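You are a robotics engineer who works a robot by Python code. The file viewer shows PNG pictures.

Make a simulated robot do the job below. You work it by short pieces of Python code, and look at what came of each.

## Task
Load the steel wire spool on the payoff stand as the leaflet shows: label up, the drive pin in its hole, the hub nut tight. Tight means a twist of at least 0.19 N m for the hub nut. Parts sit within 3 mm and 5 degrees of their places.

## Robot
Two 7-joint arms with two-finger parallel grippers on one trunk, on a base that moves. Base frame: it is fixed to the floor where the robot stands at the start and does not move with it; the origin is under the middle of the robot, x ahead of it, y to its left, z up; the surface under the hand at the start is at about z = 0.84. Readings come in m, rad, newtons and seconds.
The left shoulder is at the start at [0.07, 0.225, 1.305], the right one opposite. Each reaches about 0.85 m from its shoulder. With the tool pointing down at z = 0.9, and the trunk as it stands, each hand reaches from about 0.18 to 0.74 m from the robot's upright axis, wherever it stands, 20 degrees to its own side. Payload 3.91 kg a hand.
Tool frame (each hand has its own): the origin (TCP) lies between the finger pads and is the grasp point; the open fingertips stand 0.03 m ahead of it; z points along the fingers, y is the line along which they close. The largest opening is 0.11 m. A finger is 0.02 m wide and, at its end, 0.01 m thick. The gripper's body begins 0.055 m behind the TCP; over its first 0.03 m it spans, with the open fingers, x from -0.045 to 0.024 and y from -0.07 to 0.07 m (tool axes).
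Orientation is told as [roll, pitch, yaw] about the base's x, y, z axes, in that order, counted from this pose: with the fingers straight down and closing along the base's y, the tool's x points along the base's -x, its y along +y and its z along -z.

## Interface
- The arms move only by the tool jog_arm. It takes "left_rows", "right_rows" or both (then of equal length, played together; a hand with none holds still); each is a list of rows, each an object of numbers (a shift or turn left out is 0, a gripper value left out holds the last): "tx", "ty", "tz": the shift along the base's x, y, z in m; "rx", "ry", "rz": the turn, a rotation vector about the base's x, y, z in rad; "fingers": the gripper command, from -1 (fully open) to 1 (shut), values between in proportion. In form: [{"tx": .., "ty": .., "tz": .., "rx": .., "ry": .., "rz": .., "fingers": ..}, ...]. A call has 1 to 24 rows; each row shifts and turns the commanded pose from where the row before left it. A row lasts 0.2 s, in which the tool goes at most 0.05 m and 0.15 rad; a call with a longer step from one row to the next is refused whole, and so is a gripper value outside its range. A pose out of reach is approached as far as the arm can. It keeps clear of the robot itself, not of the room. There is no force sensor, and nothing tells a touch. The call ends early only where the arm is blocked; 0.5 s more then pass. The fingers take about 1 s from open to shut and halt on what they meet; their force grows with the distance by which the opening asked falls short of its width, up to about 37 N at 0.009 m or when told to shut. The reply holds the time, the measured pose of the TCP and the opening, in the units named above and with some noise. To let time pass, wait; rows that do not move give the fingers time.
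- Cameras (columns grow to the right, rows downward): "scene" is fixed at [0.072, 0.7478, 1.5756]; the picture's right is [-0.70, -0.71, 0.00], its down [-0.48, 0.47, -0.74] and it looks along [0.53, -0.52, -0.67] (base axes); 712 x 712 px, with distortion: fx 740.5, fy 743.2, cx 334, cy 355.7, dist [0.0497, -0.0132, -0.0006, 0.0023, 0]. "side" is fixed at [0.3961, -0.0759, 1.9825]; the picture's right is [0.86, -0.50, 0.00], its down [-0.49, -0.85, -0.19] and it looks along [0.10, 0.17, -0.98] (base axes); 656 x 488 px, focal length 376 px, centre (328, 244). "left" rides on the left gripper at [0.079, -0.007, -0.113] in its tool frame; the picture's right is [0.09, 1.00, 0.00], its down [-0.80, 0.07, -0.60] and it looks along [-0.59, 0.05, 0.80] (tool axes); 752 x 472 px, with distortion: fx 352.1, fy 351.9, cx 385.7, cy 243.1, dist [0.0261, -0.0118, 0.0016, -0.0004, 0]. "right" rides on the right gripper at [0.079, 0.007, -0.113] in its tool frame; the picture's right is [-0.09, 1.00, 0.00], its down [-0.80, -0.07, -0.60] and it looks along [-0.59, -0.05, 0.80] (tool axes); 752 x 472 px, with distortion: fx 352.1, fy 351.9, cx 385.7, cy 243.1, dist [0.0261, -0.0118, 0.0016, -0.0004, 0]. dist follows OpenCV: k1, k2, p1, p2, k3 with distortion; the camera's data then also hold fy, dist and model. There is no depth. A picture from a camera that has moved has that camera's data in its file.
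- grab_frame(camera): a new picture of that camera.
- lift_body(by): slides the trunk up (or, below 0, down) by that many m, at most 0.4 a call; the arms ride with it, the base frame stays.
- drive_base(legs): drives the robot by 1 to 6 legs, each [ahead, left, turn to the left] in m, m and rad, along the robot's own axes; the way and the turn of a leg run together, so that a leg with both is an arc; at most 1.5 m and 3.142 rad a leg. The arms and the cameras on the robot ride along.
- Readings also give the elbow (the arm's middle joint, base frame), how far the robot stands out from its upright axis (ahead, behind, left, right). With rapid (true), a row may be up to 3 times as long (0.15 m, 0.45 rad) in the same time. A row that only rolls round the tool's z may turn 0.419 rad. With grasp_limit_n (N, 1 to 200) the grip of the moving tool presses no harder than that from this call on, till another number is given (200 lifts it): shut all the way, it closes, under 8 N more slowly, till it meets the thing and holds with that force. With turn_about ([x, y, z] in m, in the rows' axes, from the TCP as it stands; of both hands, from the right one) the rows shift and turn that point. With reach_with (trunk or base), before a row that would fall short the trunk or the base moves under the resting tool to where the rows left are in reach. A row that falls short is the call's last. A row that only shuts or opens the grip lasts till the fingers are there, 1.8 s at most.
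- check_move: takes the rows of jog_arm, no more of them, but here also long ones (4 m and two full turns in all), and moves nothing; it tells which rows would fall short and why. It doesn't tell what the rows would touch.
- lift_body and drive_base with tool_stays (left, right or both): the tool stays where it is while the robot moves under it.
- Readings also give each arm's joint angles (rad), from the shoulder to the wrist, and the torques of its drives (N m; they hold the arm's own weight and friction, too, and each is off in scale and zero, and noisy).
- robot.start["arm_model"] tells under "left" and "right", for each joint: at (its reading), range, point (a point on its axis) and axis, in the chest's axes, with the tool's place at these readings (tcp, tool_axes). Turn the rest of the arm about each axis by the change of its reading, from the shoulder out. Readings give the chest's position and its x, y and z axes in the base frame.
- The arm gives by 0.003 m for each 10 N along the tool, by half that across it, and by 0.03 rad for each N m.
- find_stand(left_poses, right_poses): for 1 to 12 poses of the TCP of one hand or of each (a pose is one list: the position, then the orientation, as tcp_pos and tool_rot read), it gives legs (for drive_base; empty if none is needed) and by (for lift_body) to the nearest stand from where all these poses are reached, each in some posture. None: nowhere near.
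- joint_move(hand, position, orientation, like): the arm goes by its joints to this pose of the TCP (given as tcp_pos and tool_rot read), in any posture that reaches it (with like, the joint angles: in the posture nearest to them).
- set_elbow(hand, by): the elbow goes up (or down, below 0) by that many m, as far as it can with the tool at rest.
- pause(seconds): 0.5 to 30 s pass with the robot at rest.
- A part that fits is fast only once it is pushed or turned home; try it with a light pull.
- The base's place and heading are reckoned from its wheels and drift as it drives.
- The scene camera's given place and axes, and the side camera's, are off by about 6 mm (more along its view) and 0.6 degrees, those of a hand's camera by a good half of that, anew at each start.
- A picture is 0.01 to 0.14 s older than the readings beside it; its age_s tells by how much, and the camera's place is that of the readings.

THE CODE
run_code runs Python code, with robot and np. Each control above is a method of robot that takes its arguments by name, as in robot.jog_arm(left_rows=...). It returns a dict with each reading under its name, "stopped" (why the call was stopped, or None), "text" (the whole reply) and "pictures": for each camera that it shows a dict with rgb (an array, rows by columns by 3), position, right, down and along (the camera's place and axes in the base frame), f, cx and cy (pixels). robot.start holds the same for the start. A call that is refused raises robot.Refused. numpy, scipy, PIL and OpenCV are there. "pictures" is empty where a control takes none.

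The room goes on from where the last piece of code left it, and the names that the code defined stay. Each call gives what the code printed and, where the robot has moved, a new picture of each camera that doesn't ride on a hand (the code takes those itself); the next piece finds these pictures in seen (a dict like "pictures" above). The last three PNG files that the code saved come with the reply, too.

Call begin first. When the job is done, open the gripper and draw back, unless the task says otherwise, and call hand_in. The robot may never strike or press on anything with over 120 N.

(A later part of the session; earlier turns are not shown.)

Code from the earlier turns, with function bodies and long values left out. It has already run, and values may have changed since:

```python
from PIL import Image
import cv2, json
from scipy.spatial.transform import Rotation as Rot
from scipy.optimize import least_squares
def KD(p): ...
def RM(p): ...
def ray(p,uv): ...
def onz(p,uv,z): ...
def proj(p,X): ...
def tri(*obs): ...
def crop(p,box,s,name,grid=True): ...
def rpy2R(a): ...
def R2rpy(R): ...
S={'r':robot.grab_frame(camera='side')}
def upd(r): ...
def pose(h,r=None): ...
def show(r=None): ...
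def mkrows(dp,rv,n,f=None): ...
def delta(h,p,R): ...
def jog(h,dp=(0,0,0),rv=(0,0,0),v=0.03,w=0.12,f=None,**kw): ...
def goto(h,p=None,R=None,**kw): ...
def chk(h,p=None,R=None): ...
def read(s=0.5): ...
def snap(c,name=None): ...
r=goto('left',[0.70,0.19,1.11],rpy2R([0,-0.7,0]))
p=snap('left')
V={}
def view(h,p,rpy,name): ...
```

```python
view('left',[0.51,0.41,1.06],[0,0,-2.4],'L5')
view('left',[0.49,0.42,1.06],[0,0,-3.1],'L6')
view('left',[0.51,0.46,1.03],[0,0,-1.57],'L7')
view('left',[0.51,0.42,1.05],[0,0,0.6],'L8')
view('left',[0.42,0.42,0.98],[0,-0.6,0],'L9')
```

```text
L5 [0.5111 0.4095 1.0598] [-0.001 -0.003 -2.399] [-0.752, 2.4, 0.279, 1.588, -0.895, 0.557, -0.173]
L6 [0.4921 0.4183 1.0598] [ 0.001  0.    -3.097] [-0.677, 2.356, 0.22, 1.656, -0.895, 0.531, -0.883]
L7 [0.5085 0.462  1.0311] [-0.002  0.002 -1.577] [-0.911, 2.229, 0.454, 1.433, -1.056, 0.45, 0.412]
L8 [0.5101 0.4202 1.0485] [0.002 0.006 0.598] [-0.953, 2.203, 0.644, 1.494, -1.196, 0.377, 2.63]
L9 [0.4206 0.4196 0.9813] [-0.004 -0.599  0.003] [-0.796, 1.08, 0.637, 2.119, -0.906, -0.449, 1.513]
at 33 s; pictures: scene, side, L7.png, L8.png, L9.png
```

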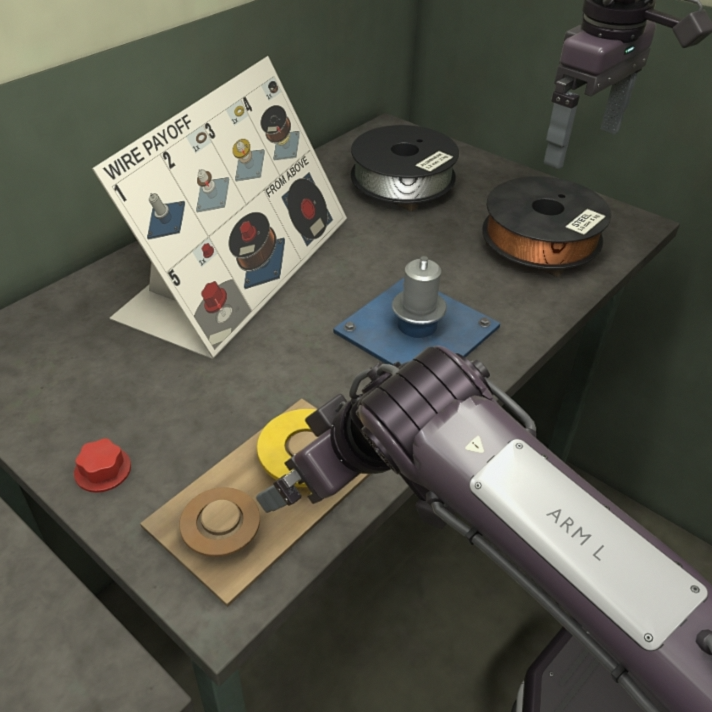

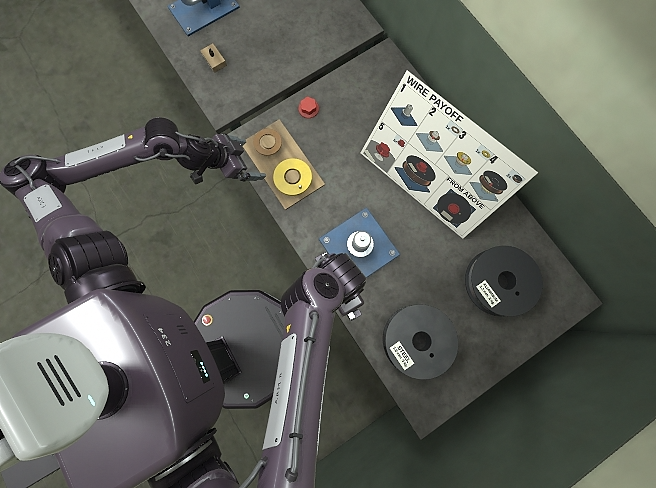

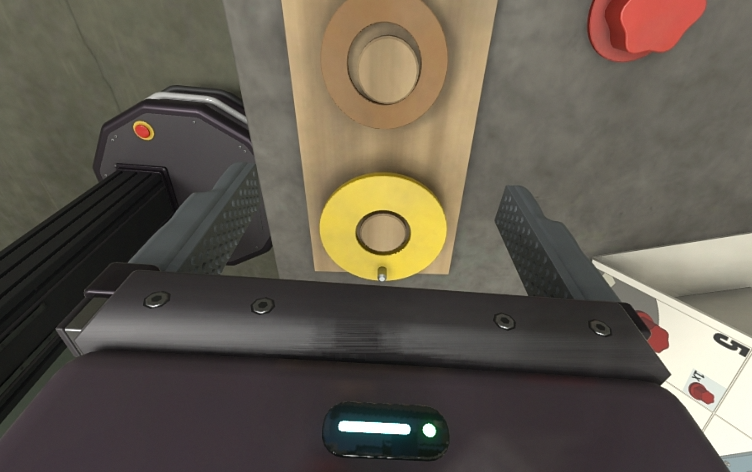

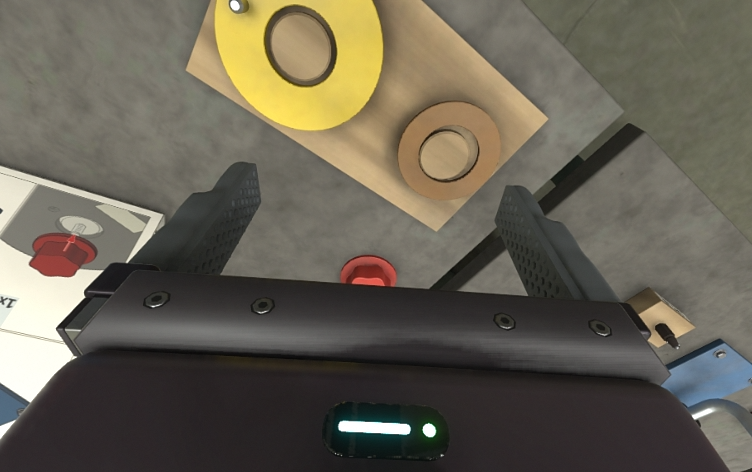

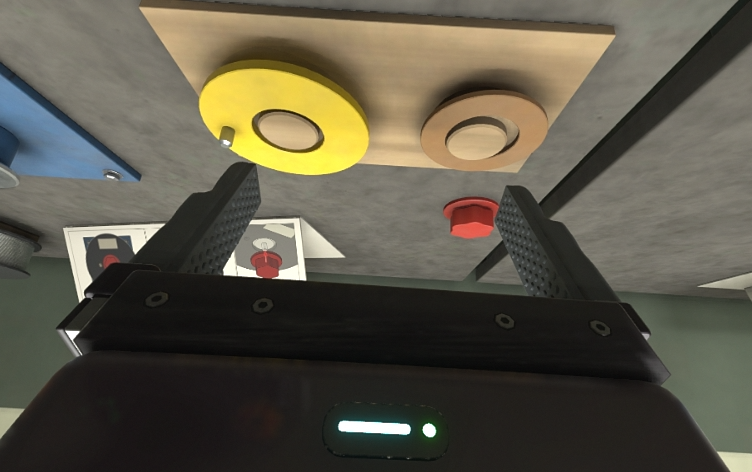

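```python
from scipy.ndimage import map_coordinates, gaussian_filter
from PIL import ImageDraw
CAL={'left':np.zeros(6),'right':np.zeros(6),'scene':np.zeros(6),'side':np.zeros(6)}
def cc(p,c=None,e=None):
    c=CAL[p['cam']] if c is None else c
    if e is not None: c=c+e
    M=RM(p); q=dict(p)
    q['position']=np.array(p['position'])+c[:3]@M
    M2=Rot.from_rotvec(c[3:6]).as_matrix()@M
    q['right'],q['down'],q['along']=M2
    return q
def gmask(poly):
    m=np.zeros((472,752),np.uint8); cv2.fillPoly(m,[np.array(poly,np.int32)],1); return cv2.dilate(m,np.ones((9,9),np.uint8))>0
MASK={'left':gmask([(0,440),(58,330),(86,288),(105,264),(128,262),(192,192),(212,188),(235,162),(257,162),(262,205),(220,275),(521,295),(495,222),(505,185),(524,184),(548,217),(566,224),(620,302),(640,305),(670,375),(752,455),(752,472),(0,472)]),
      'right':gmask([(40,472),(112,392),(100,368),(125,325),(140,300),(158,298),(212,226),(232,218),(255,187),(270,188),(278,228),(247,298),(555,282),(514,205),(520,166),(542,168),(563,195),(582,196),(645,274),(668,276),(696,355),(752,410),(752,472)])}
def lab(p):
    if 'lab' not in p:
        L=p['rgb'].astype(np.float32); p['lab']=np.stack([gaussian_filter(L[...,i],0.7) for i in range(3)],-1)
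    return p['lab']
def circ(c,r,z,a): return np.c_[c[0]+r*np.cos(a),c[1]+r*np.sin(a),np.zeros_like(a)+z]
def edge_search(p,uv,nrm,k,thr=4,mask=True,chan=None):
    L=lab(p); ts=np.arange(-k-1,k+1.01,0.25)
    pts=uv[:,None,:]+ts[None,:,None]*nrm[:,None,:]
    H,W=L.shape[:2]
    ok=(pts[...,0].min(1)>1)&(pts[...,0].max(1)<W-2)&(pts[...,1].min(1)>1)&(pts[...,1].max(1)<H-2)
    M=p.get('mask',MASK.get(p['cam']))
    if mask and M is not None:
        ok&=~M[np.clip(pts[...,1].round().astype(int),0,H-1),np.clip(pts[...,0].round().astype(int),0,W-1)].any(1)
    prof=np.stack([map_coordinates(L[...,i],[pts[...,1],pts[...,0]],order=1,mode='nearest') for i in range(3)],-1)
    d=prof[:,4:]-prof[:,:-4]
    g=np.linalg.norm(d,axis=2) if chan is None else d@np.array(chan,float)
    tg=ts[2:-2]; g=gaussian_filter(g,(0,1.0))
    i=g.argmax(1); ok&=(i>0)&(i<g.shape[1]-1)&(g.max(1)>thr)
    i=np.clip(i,1,g.shape[1]-2); ar=np.arange(len(i))
    a,b,c=g[ar,i-1],g[ar,i],g[ar,i+1]; off=0.5*(a-c)/np.where(np.abs(a-2*b+c)<1e-6,1,a-2*b+c)
    t=tg[i]+0.25*np.clip(off,-1,1)
    return uv+t[:,None]*nrm,ok
# a feature: fn(params dict, camera position, t)-> 3D pts ; with visible selection
def fit(views,feats,prm,free,ks=(6,4,2.5,2),cal=(),prior=None,viewnoise=True,verbose=True):
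    prm=dict(prm); names=list(views)
    E={n:np.zeros(6) for n in names}
    C={k:v.copy() for k,v in CAL.items()}
    for k in ks:
        obs=[]
        for n in names:
            p=views[n]; lab(p); q=cc(p,C[p['cam']],E[n])
            for fi,F in enumerate(feats):
                if 'only' in F and n not in F['only']: continue
                if n in F.get('skip',()): continue
                t=F['t'](prm,q['position'])
                if len(t)==0: continue
                X=F['X'](prm,t); 
                dd=(X-q['position'])@RM(q).T; fr=(dd[:,2]>0.03)&(np.hypot(dd[:,0],dd[:,1])<1.5*dd[:,2])
                t=t[fr];X=X[fr]
                if len(t)==0: continue
                uv=proj(q,X); tv=proj(q,F['X'](prm,t+1e-3))-uv; tv/=np.linalg.norm(tv,axis=1)[:,None]+1e-12
                nr=np.c_[tv[:,1],-tv[:,0]]
                e,ok=edge_search(p,uv,nr,k,F.get('thr',4),chan=F.get('chan'))
                if ok.sum()>2: obs.append((n,fi,t[ok],e[ok],nr[ok]))
        def unpack(x):
            pr=dict(prm); pr.update(zip(free,x[:len(free)])); j=len(free); Cc=dict(C)
            for c in cal: Cc[c]=x[j:j+6]; j+=6
            Ee={}
            for n in names:
                if viewnoise: Ee[n]=x[j:j+6]; j+=6
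                else: Ee[n]=np.zeros(6)
            return pr,Cc,Ee
        def res(x,parts=False):
            pr,Cc,Ee=unpack(x); Q={n:cc(views[n],Cc[views[n]['cam']],Ee[n]) for n in names}; out=[]
            for n,fi,t,e,nr in obs: out.append(((proj(Q[n],feats[fi]['X'](pr,t))-e)*nr).sum(1))
            if parts: return out
            out=[np.sign(o)*np.sqrt(2*0.25*np.log1p(o*o/0.25)/2)/0.8 for o in out]
            for c in cal: out.append(Cc[c]/np.array([.006,.006,.008,.012,.012,.012]))
            if viewnoise:
                for n in names: out.append(Ee[n]/(np.array([.0003]*3+[.0007]*3) if views[n]['cam'] in('left','right') else 1e-5))
            if prior: out.append(np.array([(pr[a]-m)/s for a,(m,s) in prior.items()]))
            return np.concatenate(out)
        x0=np.r_[[prm[f] for f in free],np.concatenate([C[c] for c in cal]) if cal else [],np.concatenate([E[n] for n in names]) if viewnoise else []]
        s=least_squares(res,x0,x_scale=1e-3,max_nfev=15)
        prm,C,E=unpack(s.x)
    parts=res(s.x,True)
    if verbose:
        sd=np.sqrt(np.abs(np.diag(np.linalg.pinv(s.jac.T@s.jac))))
        print(' '.join(f'{f}={prm[f]:.4f}({sd[i]*1000:.1f})' for i,f in enumerate(free)))
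        for c in cal: print(c,C[c])
        print('med abs px',np.median(np.abs(np.concatenate(parts))),'n',sum(map(len,parts)))
    return prm,C,E,obs
def overlay(p,feats,prm,name,box=None,s=2,c=None,e=None):
    q=cc(p,c,e); box=box or (0,0,p['rgb'].shape[1],p['rgb'].shape[0])
    im=crop(p,box,s,name); d=ImageDraw.Draw(im)
    for F in feats:
        t=F['t'](prm,q['position'])
        if len(t)==0: continue
        for u,v in proj(q,F['X'](prm,t)):
            X=(u+.5-box[0])*s;Y=(v+.5-box[1])*s; d.ellipse([X-1,Y-1,X+1,Y+1],fill=(255,0,255))
    im.save(name); return im
def val(pr,k): return k(pr) if callable(k) else (pr[k] if isinstance(k,str) else k)
def Fc(x,y,r,z,side='all',n=60,lim=0.15,**kw):
    def t(pr,cp):
        a=np.linspace(0,2*np.pi,n,endpoint=False); X=circ((val(pr,x),val(pr,y)),val(pr,r),val(pr,z),a)
        d=cp-X; d/=np.linalg.norm(d,axis=1)[:,None]; f=d[:,0]*np.cos(a)+d[:,1]*np.sin(a)
        return a if side=='all' else a[f<0] if side=='far' else a[f>lim] if side=='near' else a[f>0]
    return dict(t=t,X=lambda pr,a:circ((val(pr,x),val(pr,y)),val(pr,r),val(pr,z),a),**kw)
def Frect(x,y,yaw,a,b,z,k,n=14,far=True,**kw):
    def fr(pr):
        th=val(pr,yaw)+k*np.pi/2; u=np.array([np.cos(th),np.sin(th),0]); w=np.array([-u[1],u[0],0])
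        A,B=(val(pr,a),val(pr,b)) if k%2==0 else (val(pr,b),val(pr,a))
        return np.array([val(pr,x),val(pr,y),val(pr,z)])+u*A,u,w*B
    def t(pr,cp):
        o,u,w=fr(pr)
        return np.linspace(-.95,.95,n) if (not far or (cp-o)@u<0) else np.array([])
    def X(pr,t):
        o,u,w=fr(pr); return o+t[:,None]*w
    return dict(t=t,X=X,**kw)
for n,uv in (('L2',[(171,11),(578,32),(507,187)]),('L9',[(139,6),(615,33),(520,172)]),('L4',[(302,214),(444,218)]),('L8',[(186,70),(437,231),(548,119)])):
    print(n,onz(V[n],uv,0.846))
print(tri((V['L2'],(171,11)),(V['L9'],(139,6)),(V['L4'],(302,214)),(V['L3'],(214,166))))
print(tri((V['L2'],(291,132)),(V['L9'],(288,131)),(V['L4'],(374,162)),(V['L3'],(314,173)),(V['L8'],(301,46))))
print(tri((V['L2'],(473,130)),(V['L9'],(485,129)),(V['L7'],(385,61)),(V['L8'],(449,151))))
```

```text
L2 [[0.4466 0.2769 0.846 ]
 [0.4329 0.542  0.846 ]
 [0.5805 0.5508 0.846 ]]
L9 [[0.4459 0.2762 0.846 ]
 [0.431  0.5414 0.846 ]
 [0.5786 0.553  0.846 ]]
L4 [[0.4463 0.2783 0.846 ]
 [0.5949 0.2864 0.846 ]]
L8 [[0.5973 0.2838 0.846 ]
 [0.5816 0.5528 0.846 ]
 [0.4338 0.5445 0.846 ]]
(array([0.4463, 0.2772, 0.8453]), [array([ 0.8, -0.9]), array([ 2.7, -0. ]), array([0.2, 0.5]), array([-1. ,  1.1])])
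(array([0.5176, 0.3487, 0.8664]), [array([ 2.1, -0.4]), array([ 1.7, -0.9]), array([0.9, 2.7]), array([-0.7,  1.5]), array([ 1.5, -0.5])])
(array([0.5071, 0.4935, 0.8574]), [array([ 0.9, -0.3]), array([-0.3,  0. ]), array([0.8, 0.9]), array([ 0.4, -0.3])])
at 33 s; pictures: none, as the robot has not moved
```

```python
G=dict(yx=.5176,yy=.3487,yr=.056,yz=.868,yt=.008,yi=.0255,wx=.507,wy=.4935,wr=.042,wz=.860,wt=.003,wi=.026,bx=.5138,by=.4146,bth=.052,ba=.074,bb=.133,bz=.845,nx=.68,ny=.54,nr=.034,nz=.845)
print(onz(V['L3'],[(588,136),(548,140)],.845),onz(V['L2'],[(465,238)],.845))
FB=[Fc('yx','yy','yr','yz','far'),Fc('yx','yy','yr',lambda p:p['yz']-p['yt'],'near'),
    Fc('wx','wy','wr','wz','far'),Fc('wx','wy','wr',lambda p:p['wz']-p['wt'],'near')]+[Frect('bx','by','bth','ba','bb','bz',k) for k in range(4)]
vs={n:V[n] for n in V}
G,C,E,obs=fit(vs,FB,G,['yx','yy','yr','yz','yt','wx','wy','wr','wz','wt','bx','by','bth','ba','bb','bz'],ks=(7,5,3,2),cal=['left'])
for n in E: print(n,E[n]*1000)
overlay(V['L2'],FB,G,'a.png',(150,0,600,280),3,C['left'],E['L2']);overlay(V['L7'],FB,G,'b.png',(250,0,700,300),3,C['left'],E['L7']);overlay(V['L9'],FB,G,'c.png',(150,0,600,280),3,C['left'],E['L9'])
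```

```text
[[0.6804 0.5422 0.845 ]
 [0.6574 0.5153 0.845 ]] [[0.6752 0.5341 0.845 ]]
yx=0.5185(0.3) yy=0.3497(0.4) yr=0.0599(0.3) yz=0.8708(0.7) yt=0.0000(0.4) wx=0.5075(0.3) wy=0.4932(0.4) wr=0.0446(0.2) wz=0.8684(0.8) wt=0.0011(0.4) bx=0.5147(0.2) by=0.4150(0.2) bth=0.0585(3.2) ba=0.0750(0.4) bb=0.1353(0.7) bz=0.8466(0.8)
left [ 0.002   0.0018 -0.0019  0.001  -0.0009  0.0036]
med abs px 0.16143313561615538 n 1085
L1 [-0.0556  0.3977  0.5343  0.938  -0.0217  0.2666]
L2 [ 0.321   0.1088 -0.7191 -0.1204 -0.4545 -0.1041]
L3 [-0.4508  0.3957  0.0291  0.6371  0.6983  0.3665]
L4 [ 0.1886  0.2108 -0.0921  0.3708 -0.3665 -0.0595]
L5 [-0.0935 -0.0273  0.0243 -0.0497  0.1618  0.1847]
L6 [ 0.0796 -0.1082  0.1291 -0.0373  0.0324 -0.4145]
L7 [ 0.0236 -0.6303 -0.1684 -1.1853 -0.1043 -0.0177]
L8 [-0.1239 -0.7056  0.205  -1.0781  0.2665 -0.1168]
L9 [ 0.1159  0.3628  0.0551  0.5282 -0.2149 -0.093 ]
at 33 s; pictures: a.png, b.png, c.png
```

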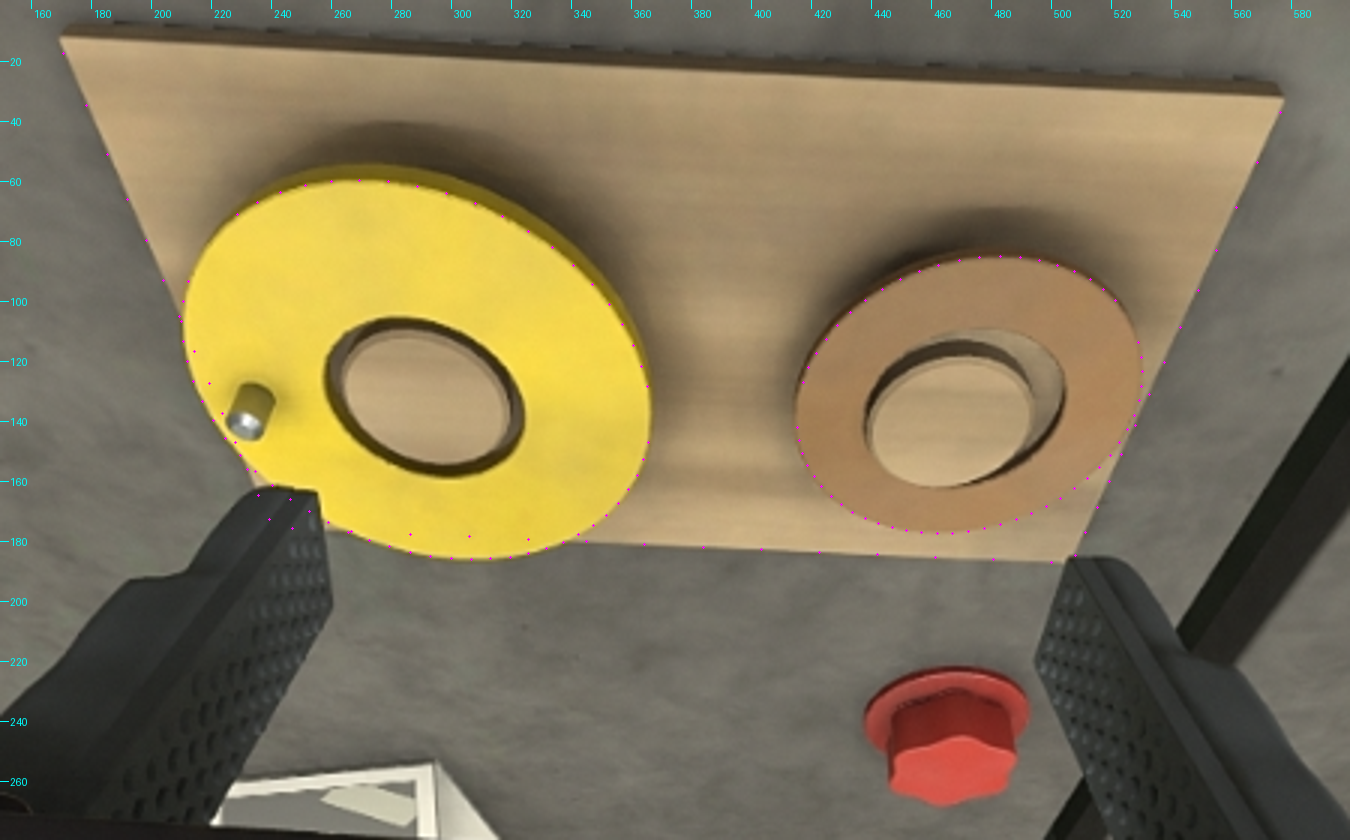

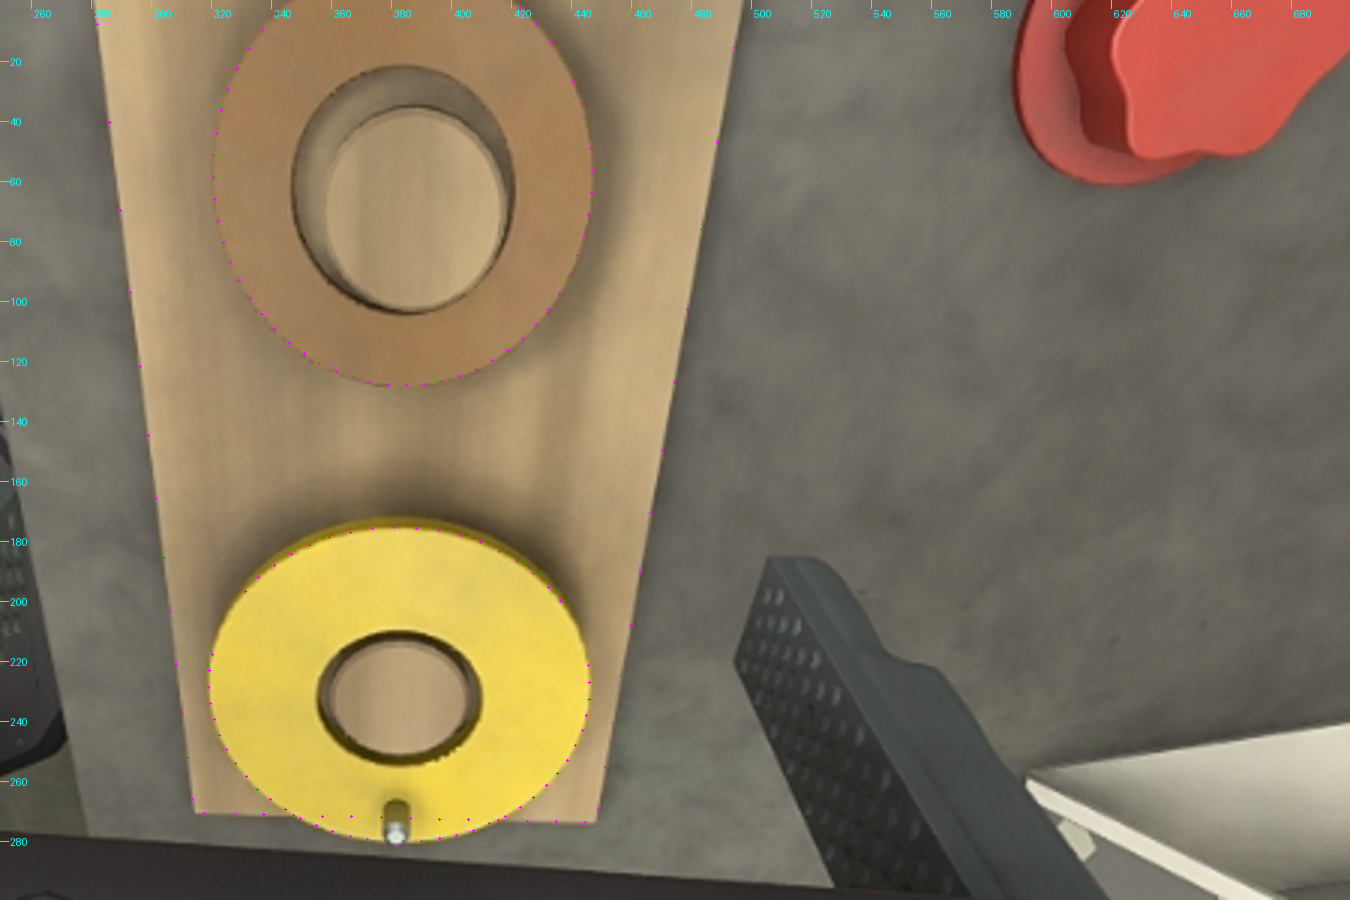

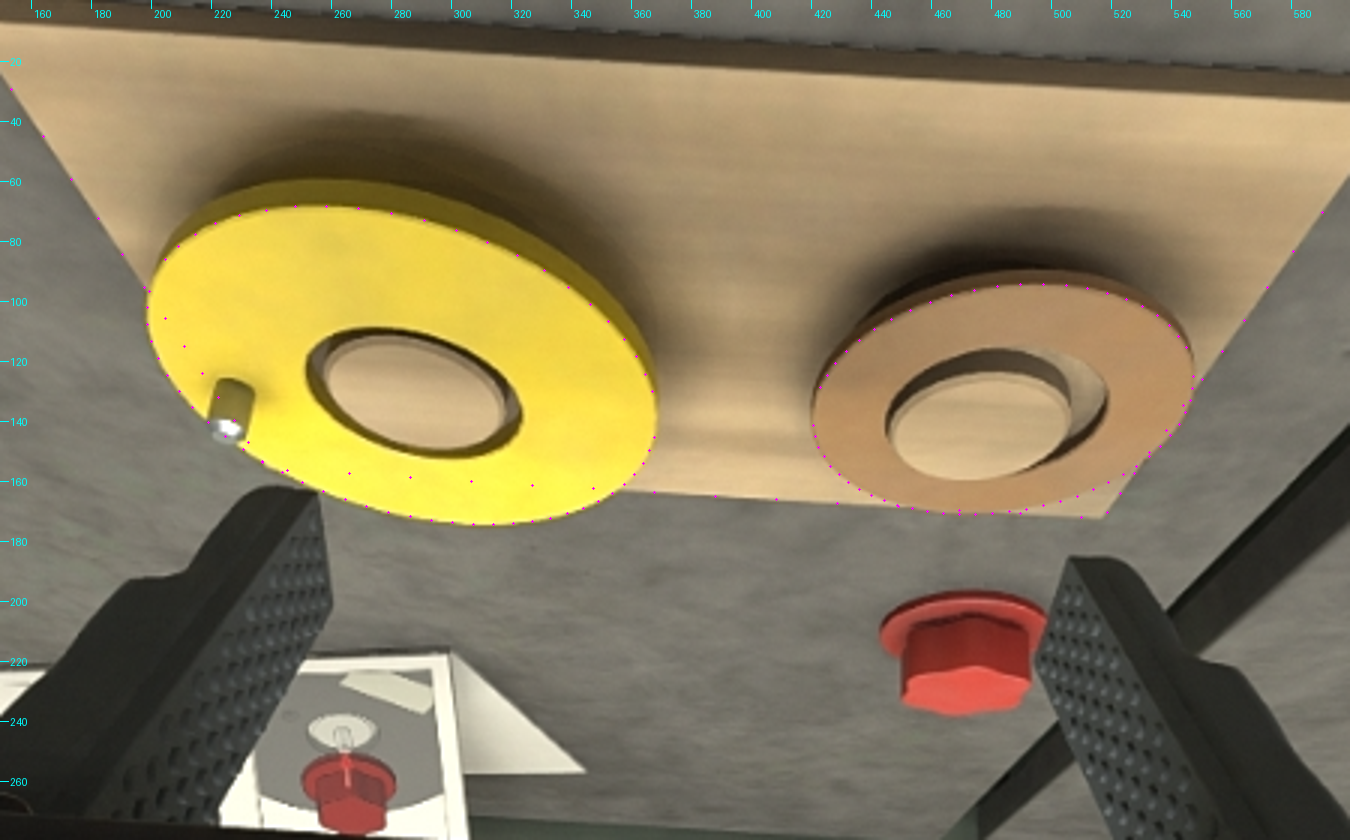

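```python
CAL['left']=C['left'].copy()
view('left',[0.45,0.42,1.10],[0,0,0],'L10')
show()
view('right',[0.55,0.04,1.10],[0,0,0],'R1')
view('right',[0.46,0.0,1.02],[0,-0.6,0.2],'R2')
view('right',[0.56,-0.02,1.10],[0,0,1.0],'R3')
view('right',[0.58,0.02,1.10],[0,0,1.7],'R4')
```

```text
L10 [0.4494 0.4238 1.099 ] [-0.004 -0.006  0.004] [-0.623, 2.019, 0.543, 1.745, -1.368, 0.33, 2.035]
left [0.4494 0.4238 1.099 ] [-0.004 -0.006  0.004] w 0.1099 q [-0.623, 2.019, 0.543, 1.745, -1.368, 0.33, 2.035] tau [11.61, 8.85, 8.22, -2.41, 0.02, 0.04, -0.08] elb [0.1659, 0.4922, 1.4069]
right [ 0.4413 -0.0339  1.1846] [-0.002  0.002  0.001] w 0.1101 q [2.628, 0.119, -2.358, 1.866, -0.684, 0.841, -3.005] tau [11.59, 3.09, 2.6, -6.0, 0.13, 0.03, 0.06] elb [0.2306, -0.2469, 1.5588]
t 35.5 stopped None base [0.0022, 0.0007, -0.001] chest [0.0061, 0.0021, 1.3042]
R1 [0.5523 0.0416 1.0999] [ 0.003 -0.001  0.002] [2.243, -0.241, -2.527, 1.285, -0.557, 0.897, -3.026]
R2 [ 0.4574 -0.0042  1.0226] [ 0.002 -0.598  0.198] [2.349, -0.162, -2.468, 2.1, -0.546, -0.295, -2.852]
R3 right hand would fall short: row 2, 3, 4, 5, 6, 7, 8 (row 2: joint 3, 7 at its end (1 is at the shoulder); short by 0.014 m and 0.105 rad; another posture of the arm reaches the last pose; with reach_with the robot looks for a place from which the rows are in reach)
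R4 right hand would fall short: row 1, 2, 3, 4, 5, 6, 7, 8 (row 1: joint 3, 7 at its end (1 is at the shoulder); short by 0.004 m and 0.052 rad; another posture of the arm reaches the last pose; with reach_with the robot looks for a place from which the rows are in reach)
at 40 s; pictures: scene, side, L10.png, R1.png, R2.png
```

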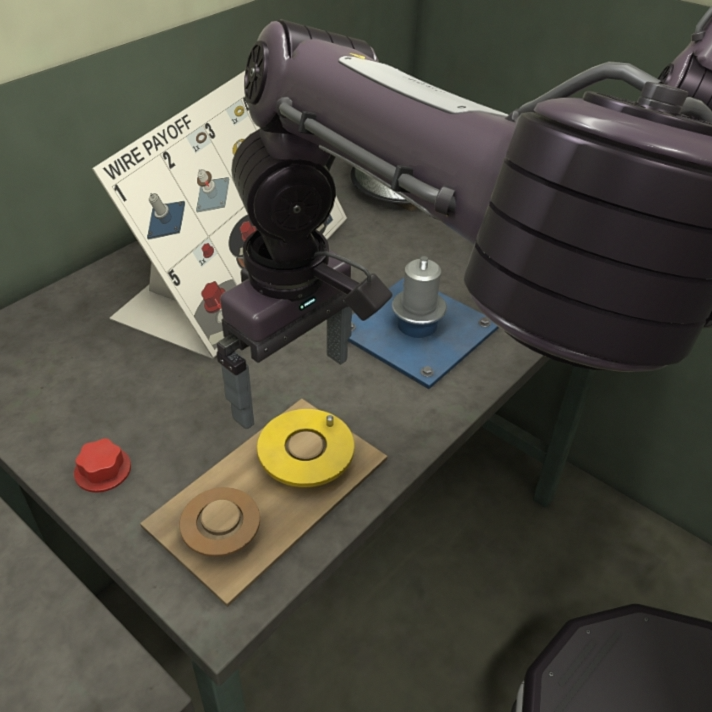

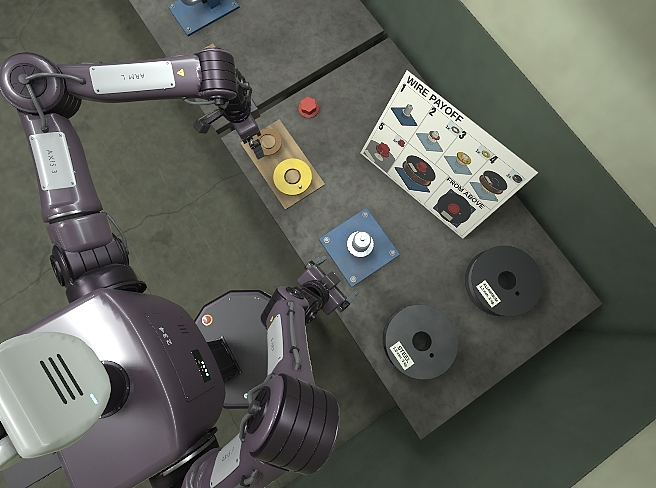

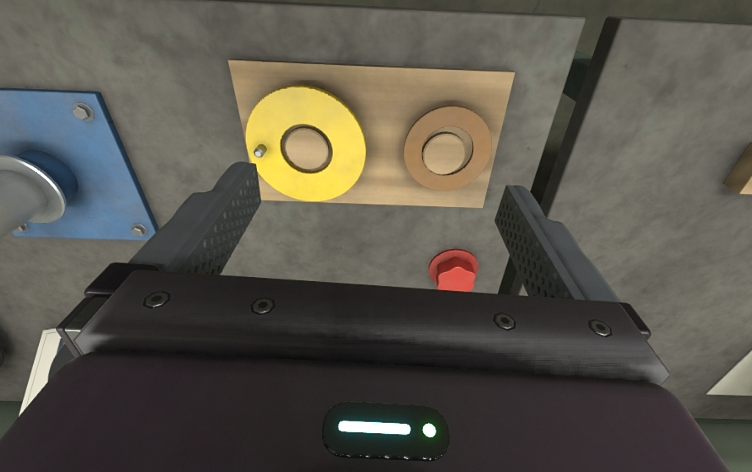

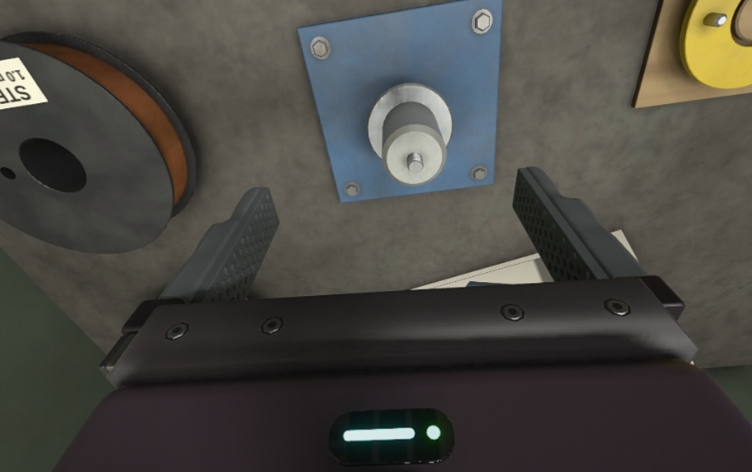

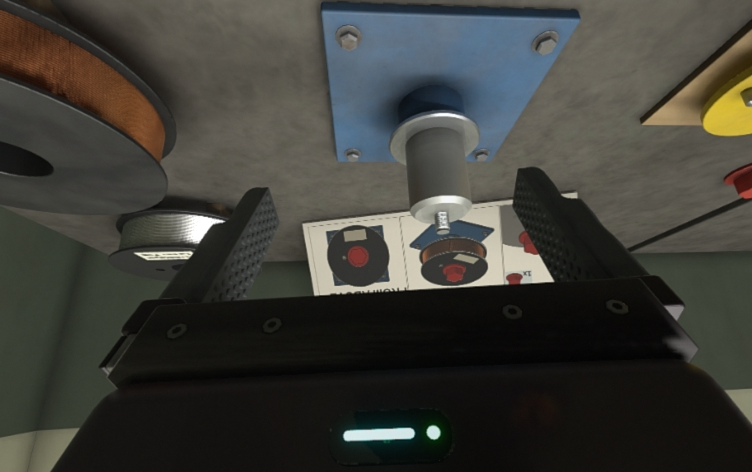

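```python
view('right',[0.56,0.06,1.11],[0,0,-0.9],'R3')
view('right',[0.58,0.04,1.11],[0,0,-1.7],'R4')
view('right',[0.58,-0.15,1.11],[0,0,-1.6],'R5')
view('right',[0.58,-0.24,1.10],[0,0,-2.6],'R6')
view('right',[0.56,-0.25,1.10],[0,0,-0.1],'R7')
view('right',[0.42,-0.25,1.00],[0,-0.7,0],'R8')
view('right',[0.36,-0.22,0.94],[0,-1.05,0],'R9')
```

```text
R3 [0.5609 0.061  1.1078] [-0.002 -0.004 -0.896] [2.098, -0.244, -2.32, 1.075, -0.988, 0.845, -2.436]
R4 [0.5802 0.0392 1.1103] [ 0.001  0.001 -1.703] [2.004, -0.194, -2.21, 0.955, -1.203, 0.752, -1.855]
R5 [ 0.5759 -0.1504  1.1109] [-0.001  0.001 -1.603] [2.128, 0.312, -2.292, 1.375, -1.148, 0.614, -2.108]
R6 [ 0.5843 -0.2407  1.1005] [-0.002 -0.004 -2.598] [2.042, 0.513, -2.21, 1.309, -1.297, 0.492, -1.382]
R7 right hand would fall short: row 7, 8 (row 7: joint 3, 7 at its end (1 is at the shoulder); short by 0.004 m and 0.332 rad; another posture of the arm reaches the last pose; with reach_with the robot looks for a place from which the rows are in reach)
R8 right hand would fall short: row 7, 8 (row 7: joint 3, 7 at its end (1 is at the shoulder); short by 0.007 m and 0.105 rad; another posture of the arm reaches the last pose; with reach_with the robot looks for a place from which the rows are in reach)
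R9 right hand would fall short: row 7, 8 (row 7: joint 3, 5 at its end (1 is at the shoulder); short by 0.033 m and 0.314 rad; another posture of the arm reaches the last pose; with reach_with the robot looks for a place from which the rows are in reach)
at 51 s; pictures: scene, side, R4.png, R5.png, R6.png
```

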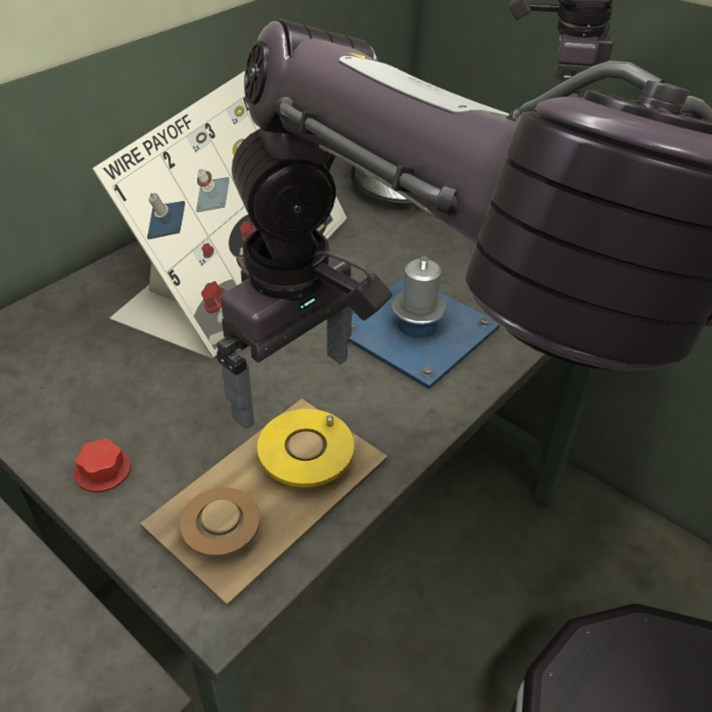

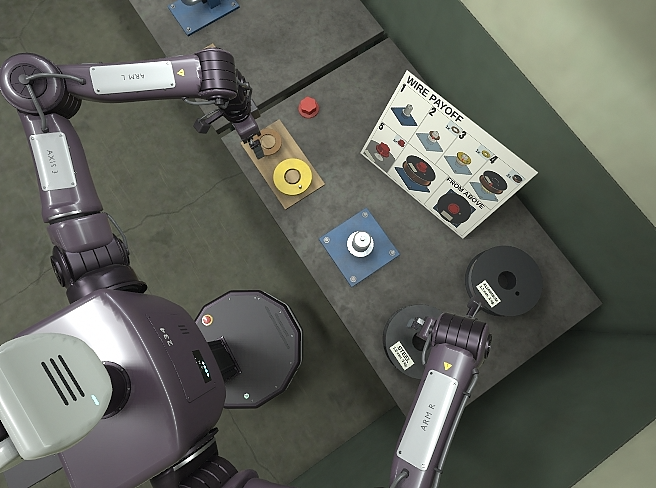

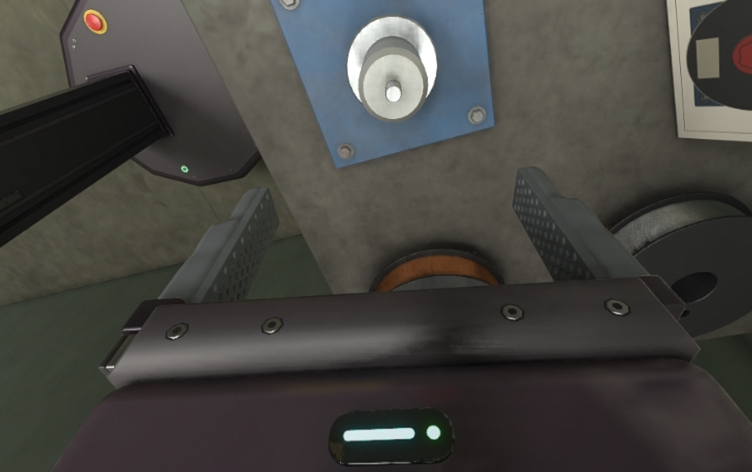

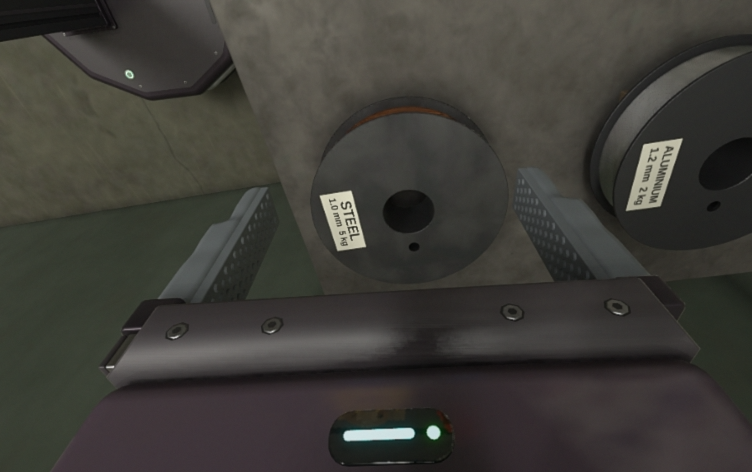

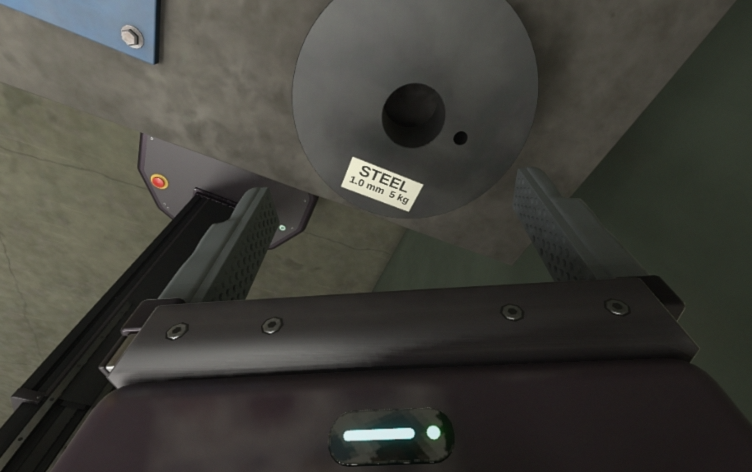

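```python
AM=robot.start['arm_model']
def chestT(r=None):
    r=r or S['r']; return np.array(r['chest position']),np.array(r['chest axes']).T
def rod(a,t):
    K=np.array([[0,-a[2],a[1]],[a[2],0,-a[0]],[-a[1],a[0],0]]); return np.eye(3)+np.sin(t)*K+(1-np.cos(t))*K@K
AMn={h:dict(at=np.array(AM[h]['at']),rg=np.array(AM[h]['range']),pt=np.array(AM[h]['point']),ax=np.array([np.array(a)/np.linalg.norm(a) for a in AM[h]['axis']]),tcp=np.array(AM[h]['tcp']),R=np.array(AM[h]['tool_axes']).T) for h in AM}
def fk(h,q,ch=None,full=False):
    m=AMn[h]; t,R=ch if ch is not None else chestT(); t=np.array(t,float); pts=[];axs=[]
    for i in range(7):
        pts.append(R@m['pt'][i]+t); axs.append(R@m['ax'][i])
        Ri=rod(m['ax'][i],q[i]-m['at'][i]); t=t+R@(m['pt'][i]-Ri@m['pt'][i]); R=R@Ri
    p=R@m['tcp']+t; Rt=R@m['R']
    return (p,Rt,np.array(pts),np.array(axs)) if full else (p,Rt)
def jac(h,q,ch=None):
    p,R,pts,axs=fk(h,q,ch,True); return np.r_[np.cross(axs,p-pts).T,axs.T],p,R,pts
def ik(h,p,R,q0,ch=None,it=60,marg=0.0,center=0.0):
    rg=AMn[h]['rg']; q=np.clip(np.array(q0,float),rg[:,0]+marg,rg[:,1]-marg)
    for k in range(it):
        J,pp,RR,_=jac(h,q,ch); e=np.r_[p-pp,0.3*Rot.from_matrix(R@RR.T).as_rotvec()]; J[3:]*=0.3
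        if np.linalg.norm(e)<1e-4 and (center==0 or k>it*0.6): break
        act=np.ones(7)
        for _ in range(2):
            Ja=J*act; Ji=Ja.T@np.linalg.inv(Ja@Ja.T+1e-4*np.eye(6)); dq=Ji@e
            if center and k<it*0.6:
                u=(q-rg.mean(1))/((rg[:,1]-rg[:,0])/2); dq+=(np.eye(7)-Ji@Ja)@(-center*u**5*act)
            bad=((q<=rg[:,0]+marg+1e-6)&(dq<0))|((q>=rg[:,1]-marg-1e-6)&(dq>0))
            if not bad.any(): break
            act[bad]=0
        dq*=min(1,0.4/max(1e-9,np.abs(dq).max())); q=np.clip(q+dq,rg[:,0]+marg,rg[:,1]-marg)
    pp,RR=fk(h,q,ch); return q,np.linalg.norm(np.r_[p-pp,0.3*Rot.from_matrix(R@RR.T).as_rotvec()])
def margin(h,q):
    rg=AMn[h]['rg']; return np.minimum(q-rg[:,0],rg[:,1]-q)
rng=np.random.default_rng(0)
def iks(h,p,R,ch=None,n=20):
    rg=AMn[h]['rg']; out=[]
    for i in range(n):
        q,e=ik(h,np.array(p,float),R,rng.uniform(rg[:,0],rg[:,1]),ch,center=0.5)
        if e<1e-3 and all(np.abs(q-o).max()>0.3 for o in out): out.append(q)
    return sorted(out,key=lambda q:-margin(h,q).min())
for h in ('left','right'):
    p,R=fk(h,S['r'][h+'_joint angles']); print(p-pose(h)[0],Rot.from_matrix(R@pose(h)[1].T).as_rotvec())
import time; t0=time.time()
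for q in iks('right',[0.45,-0.25,1.1],rpy2R([0,-0.4,0]),n=10): print(q,margin('right',q).min(),fk('right',q,None,True)[2][3])
print(time.time()-t0)
print(tri((V['R1'],(415,165)),(V['R2'],(443,231)),(V['R4'],(393,93))))
print(onz(V['R1'],[(298,28),(504,-5),(494,183),(341,202)],.848))
print(tri((V['R5'],(408,211)),(V['R6'],(413,115)),(V['R1'],(53,165))))
print(tri((V['R5'],(414,246)),(V['R6'],(460,138)),(V['R1'],(8,172))))
crop(V['R2'],(300,0,600,260),4,'a.png');crop(V['R1'],(280,0,540,220),5,'b.png');crop(V['R2'],(0,0,260,280),4,'c.png')
```

```text
[-0.0029 -0.002   0.0021] [ 0.002  -0.0053  0.0001]
[-0.0034 -0.0021  0.0011] [ 0.0001 -0.0041 -0.0002]
[-0.6144  2.1767  0.6166  2.2725 -1.0096 -0.0566  2.7127] 0.2407630735583064 [ 0.1891 -0.4664  1.4429]
0.7569766044616699
(array([0.5864, 0.0591, 0.9712]), [array([-1.4,  2.9]), array([-1.9, -0.1]), array([-4. , -3.4])])
[[ 0.5015 -0.032   0.848 ]
 [ 0.4934  0.1467  0.848 ]
 [ 0.6698  0.1553  0.848 ]
 [ 0.6792 -0.0231  0.848 ]]
(array([ 0.5851, -0.267 ,  0.9086]), [array([-1.8, -0.3]), array([ 0.9, -1.1]), array([-0.1,  1. ])])
(array([ 0.5873, -0.3125,  0.9098]), [array([-2.3, -0.4]), array([ 1.1, -2.5]), array([-1.4,  0.9])])
at 51 s; pictures: a.png, b.png, c.png
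```

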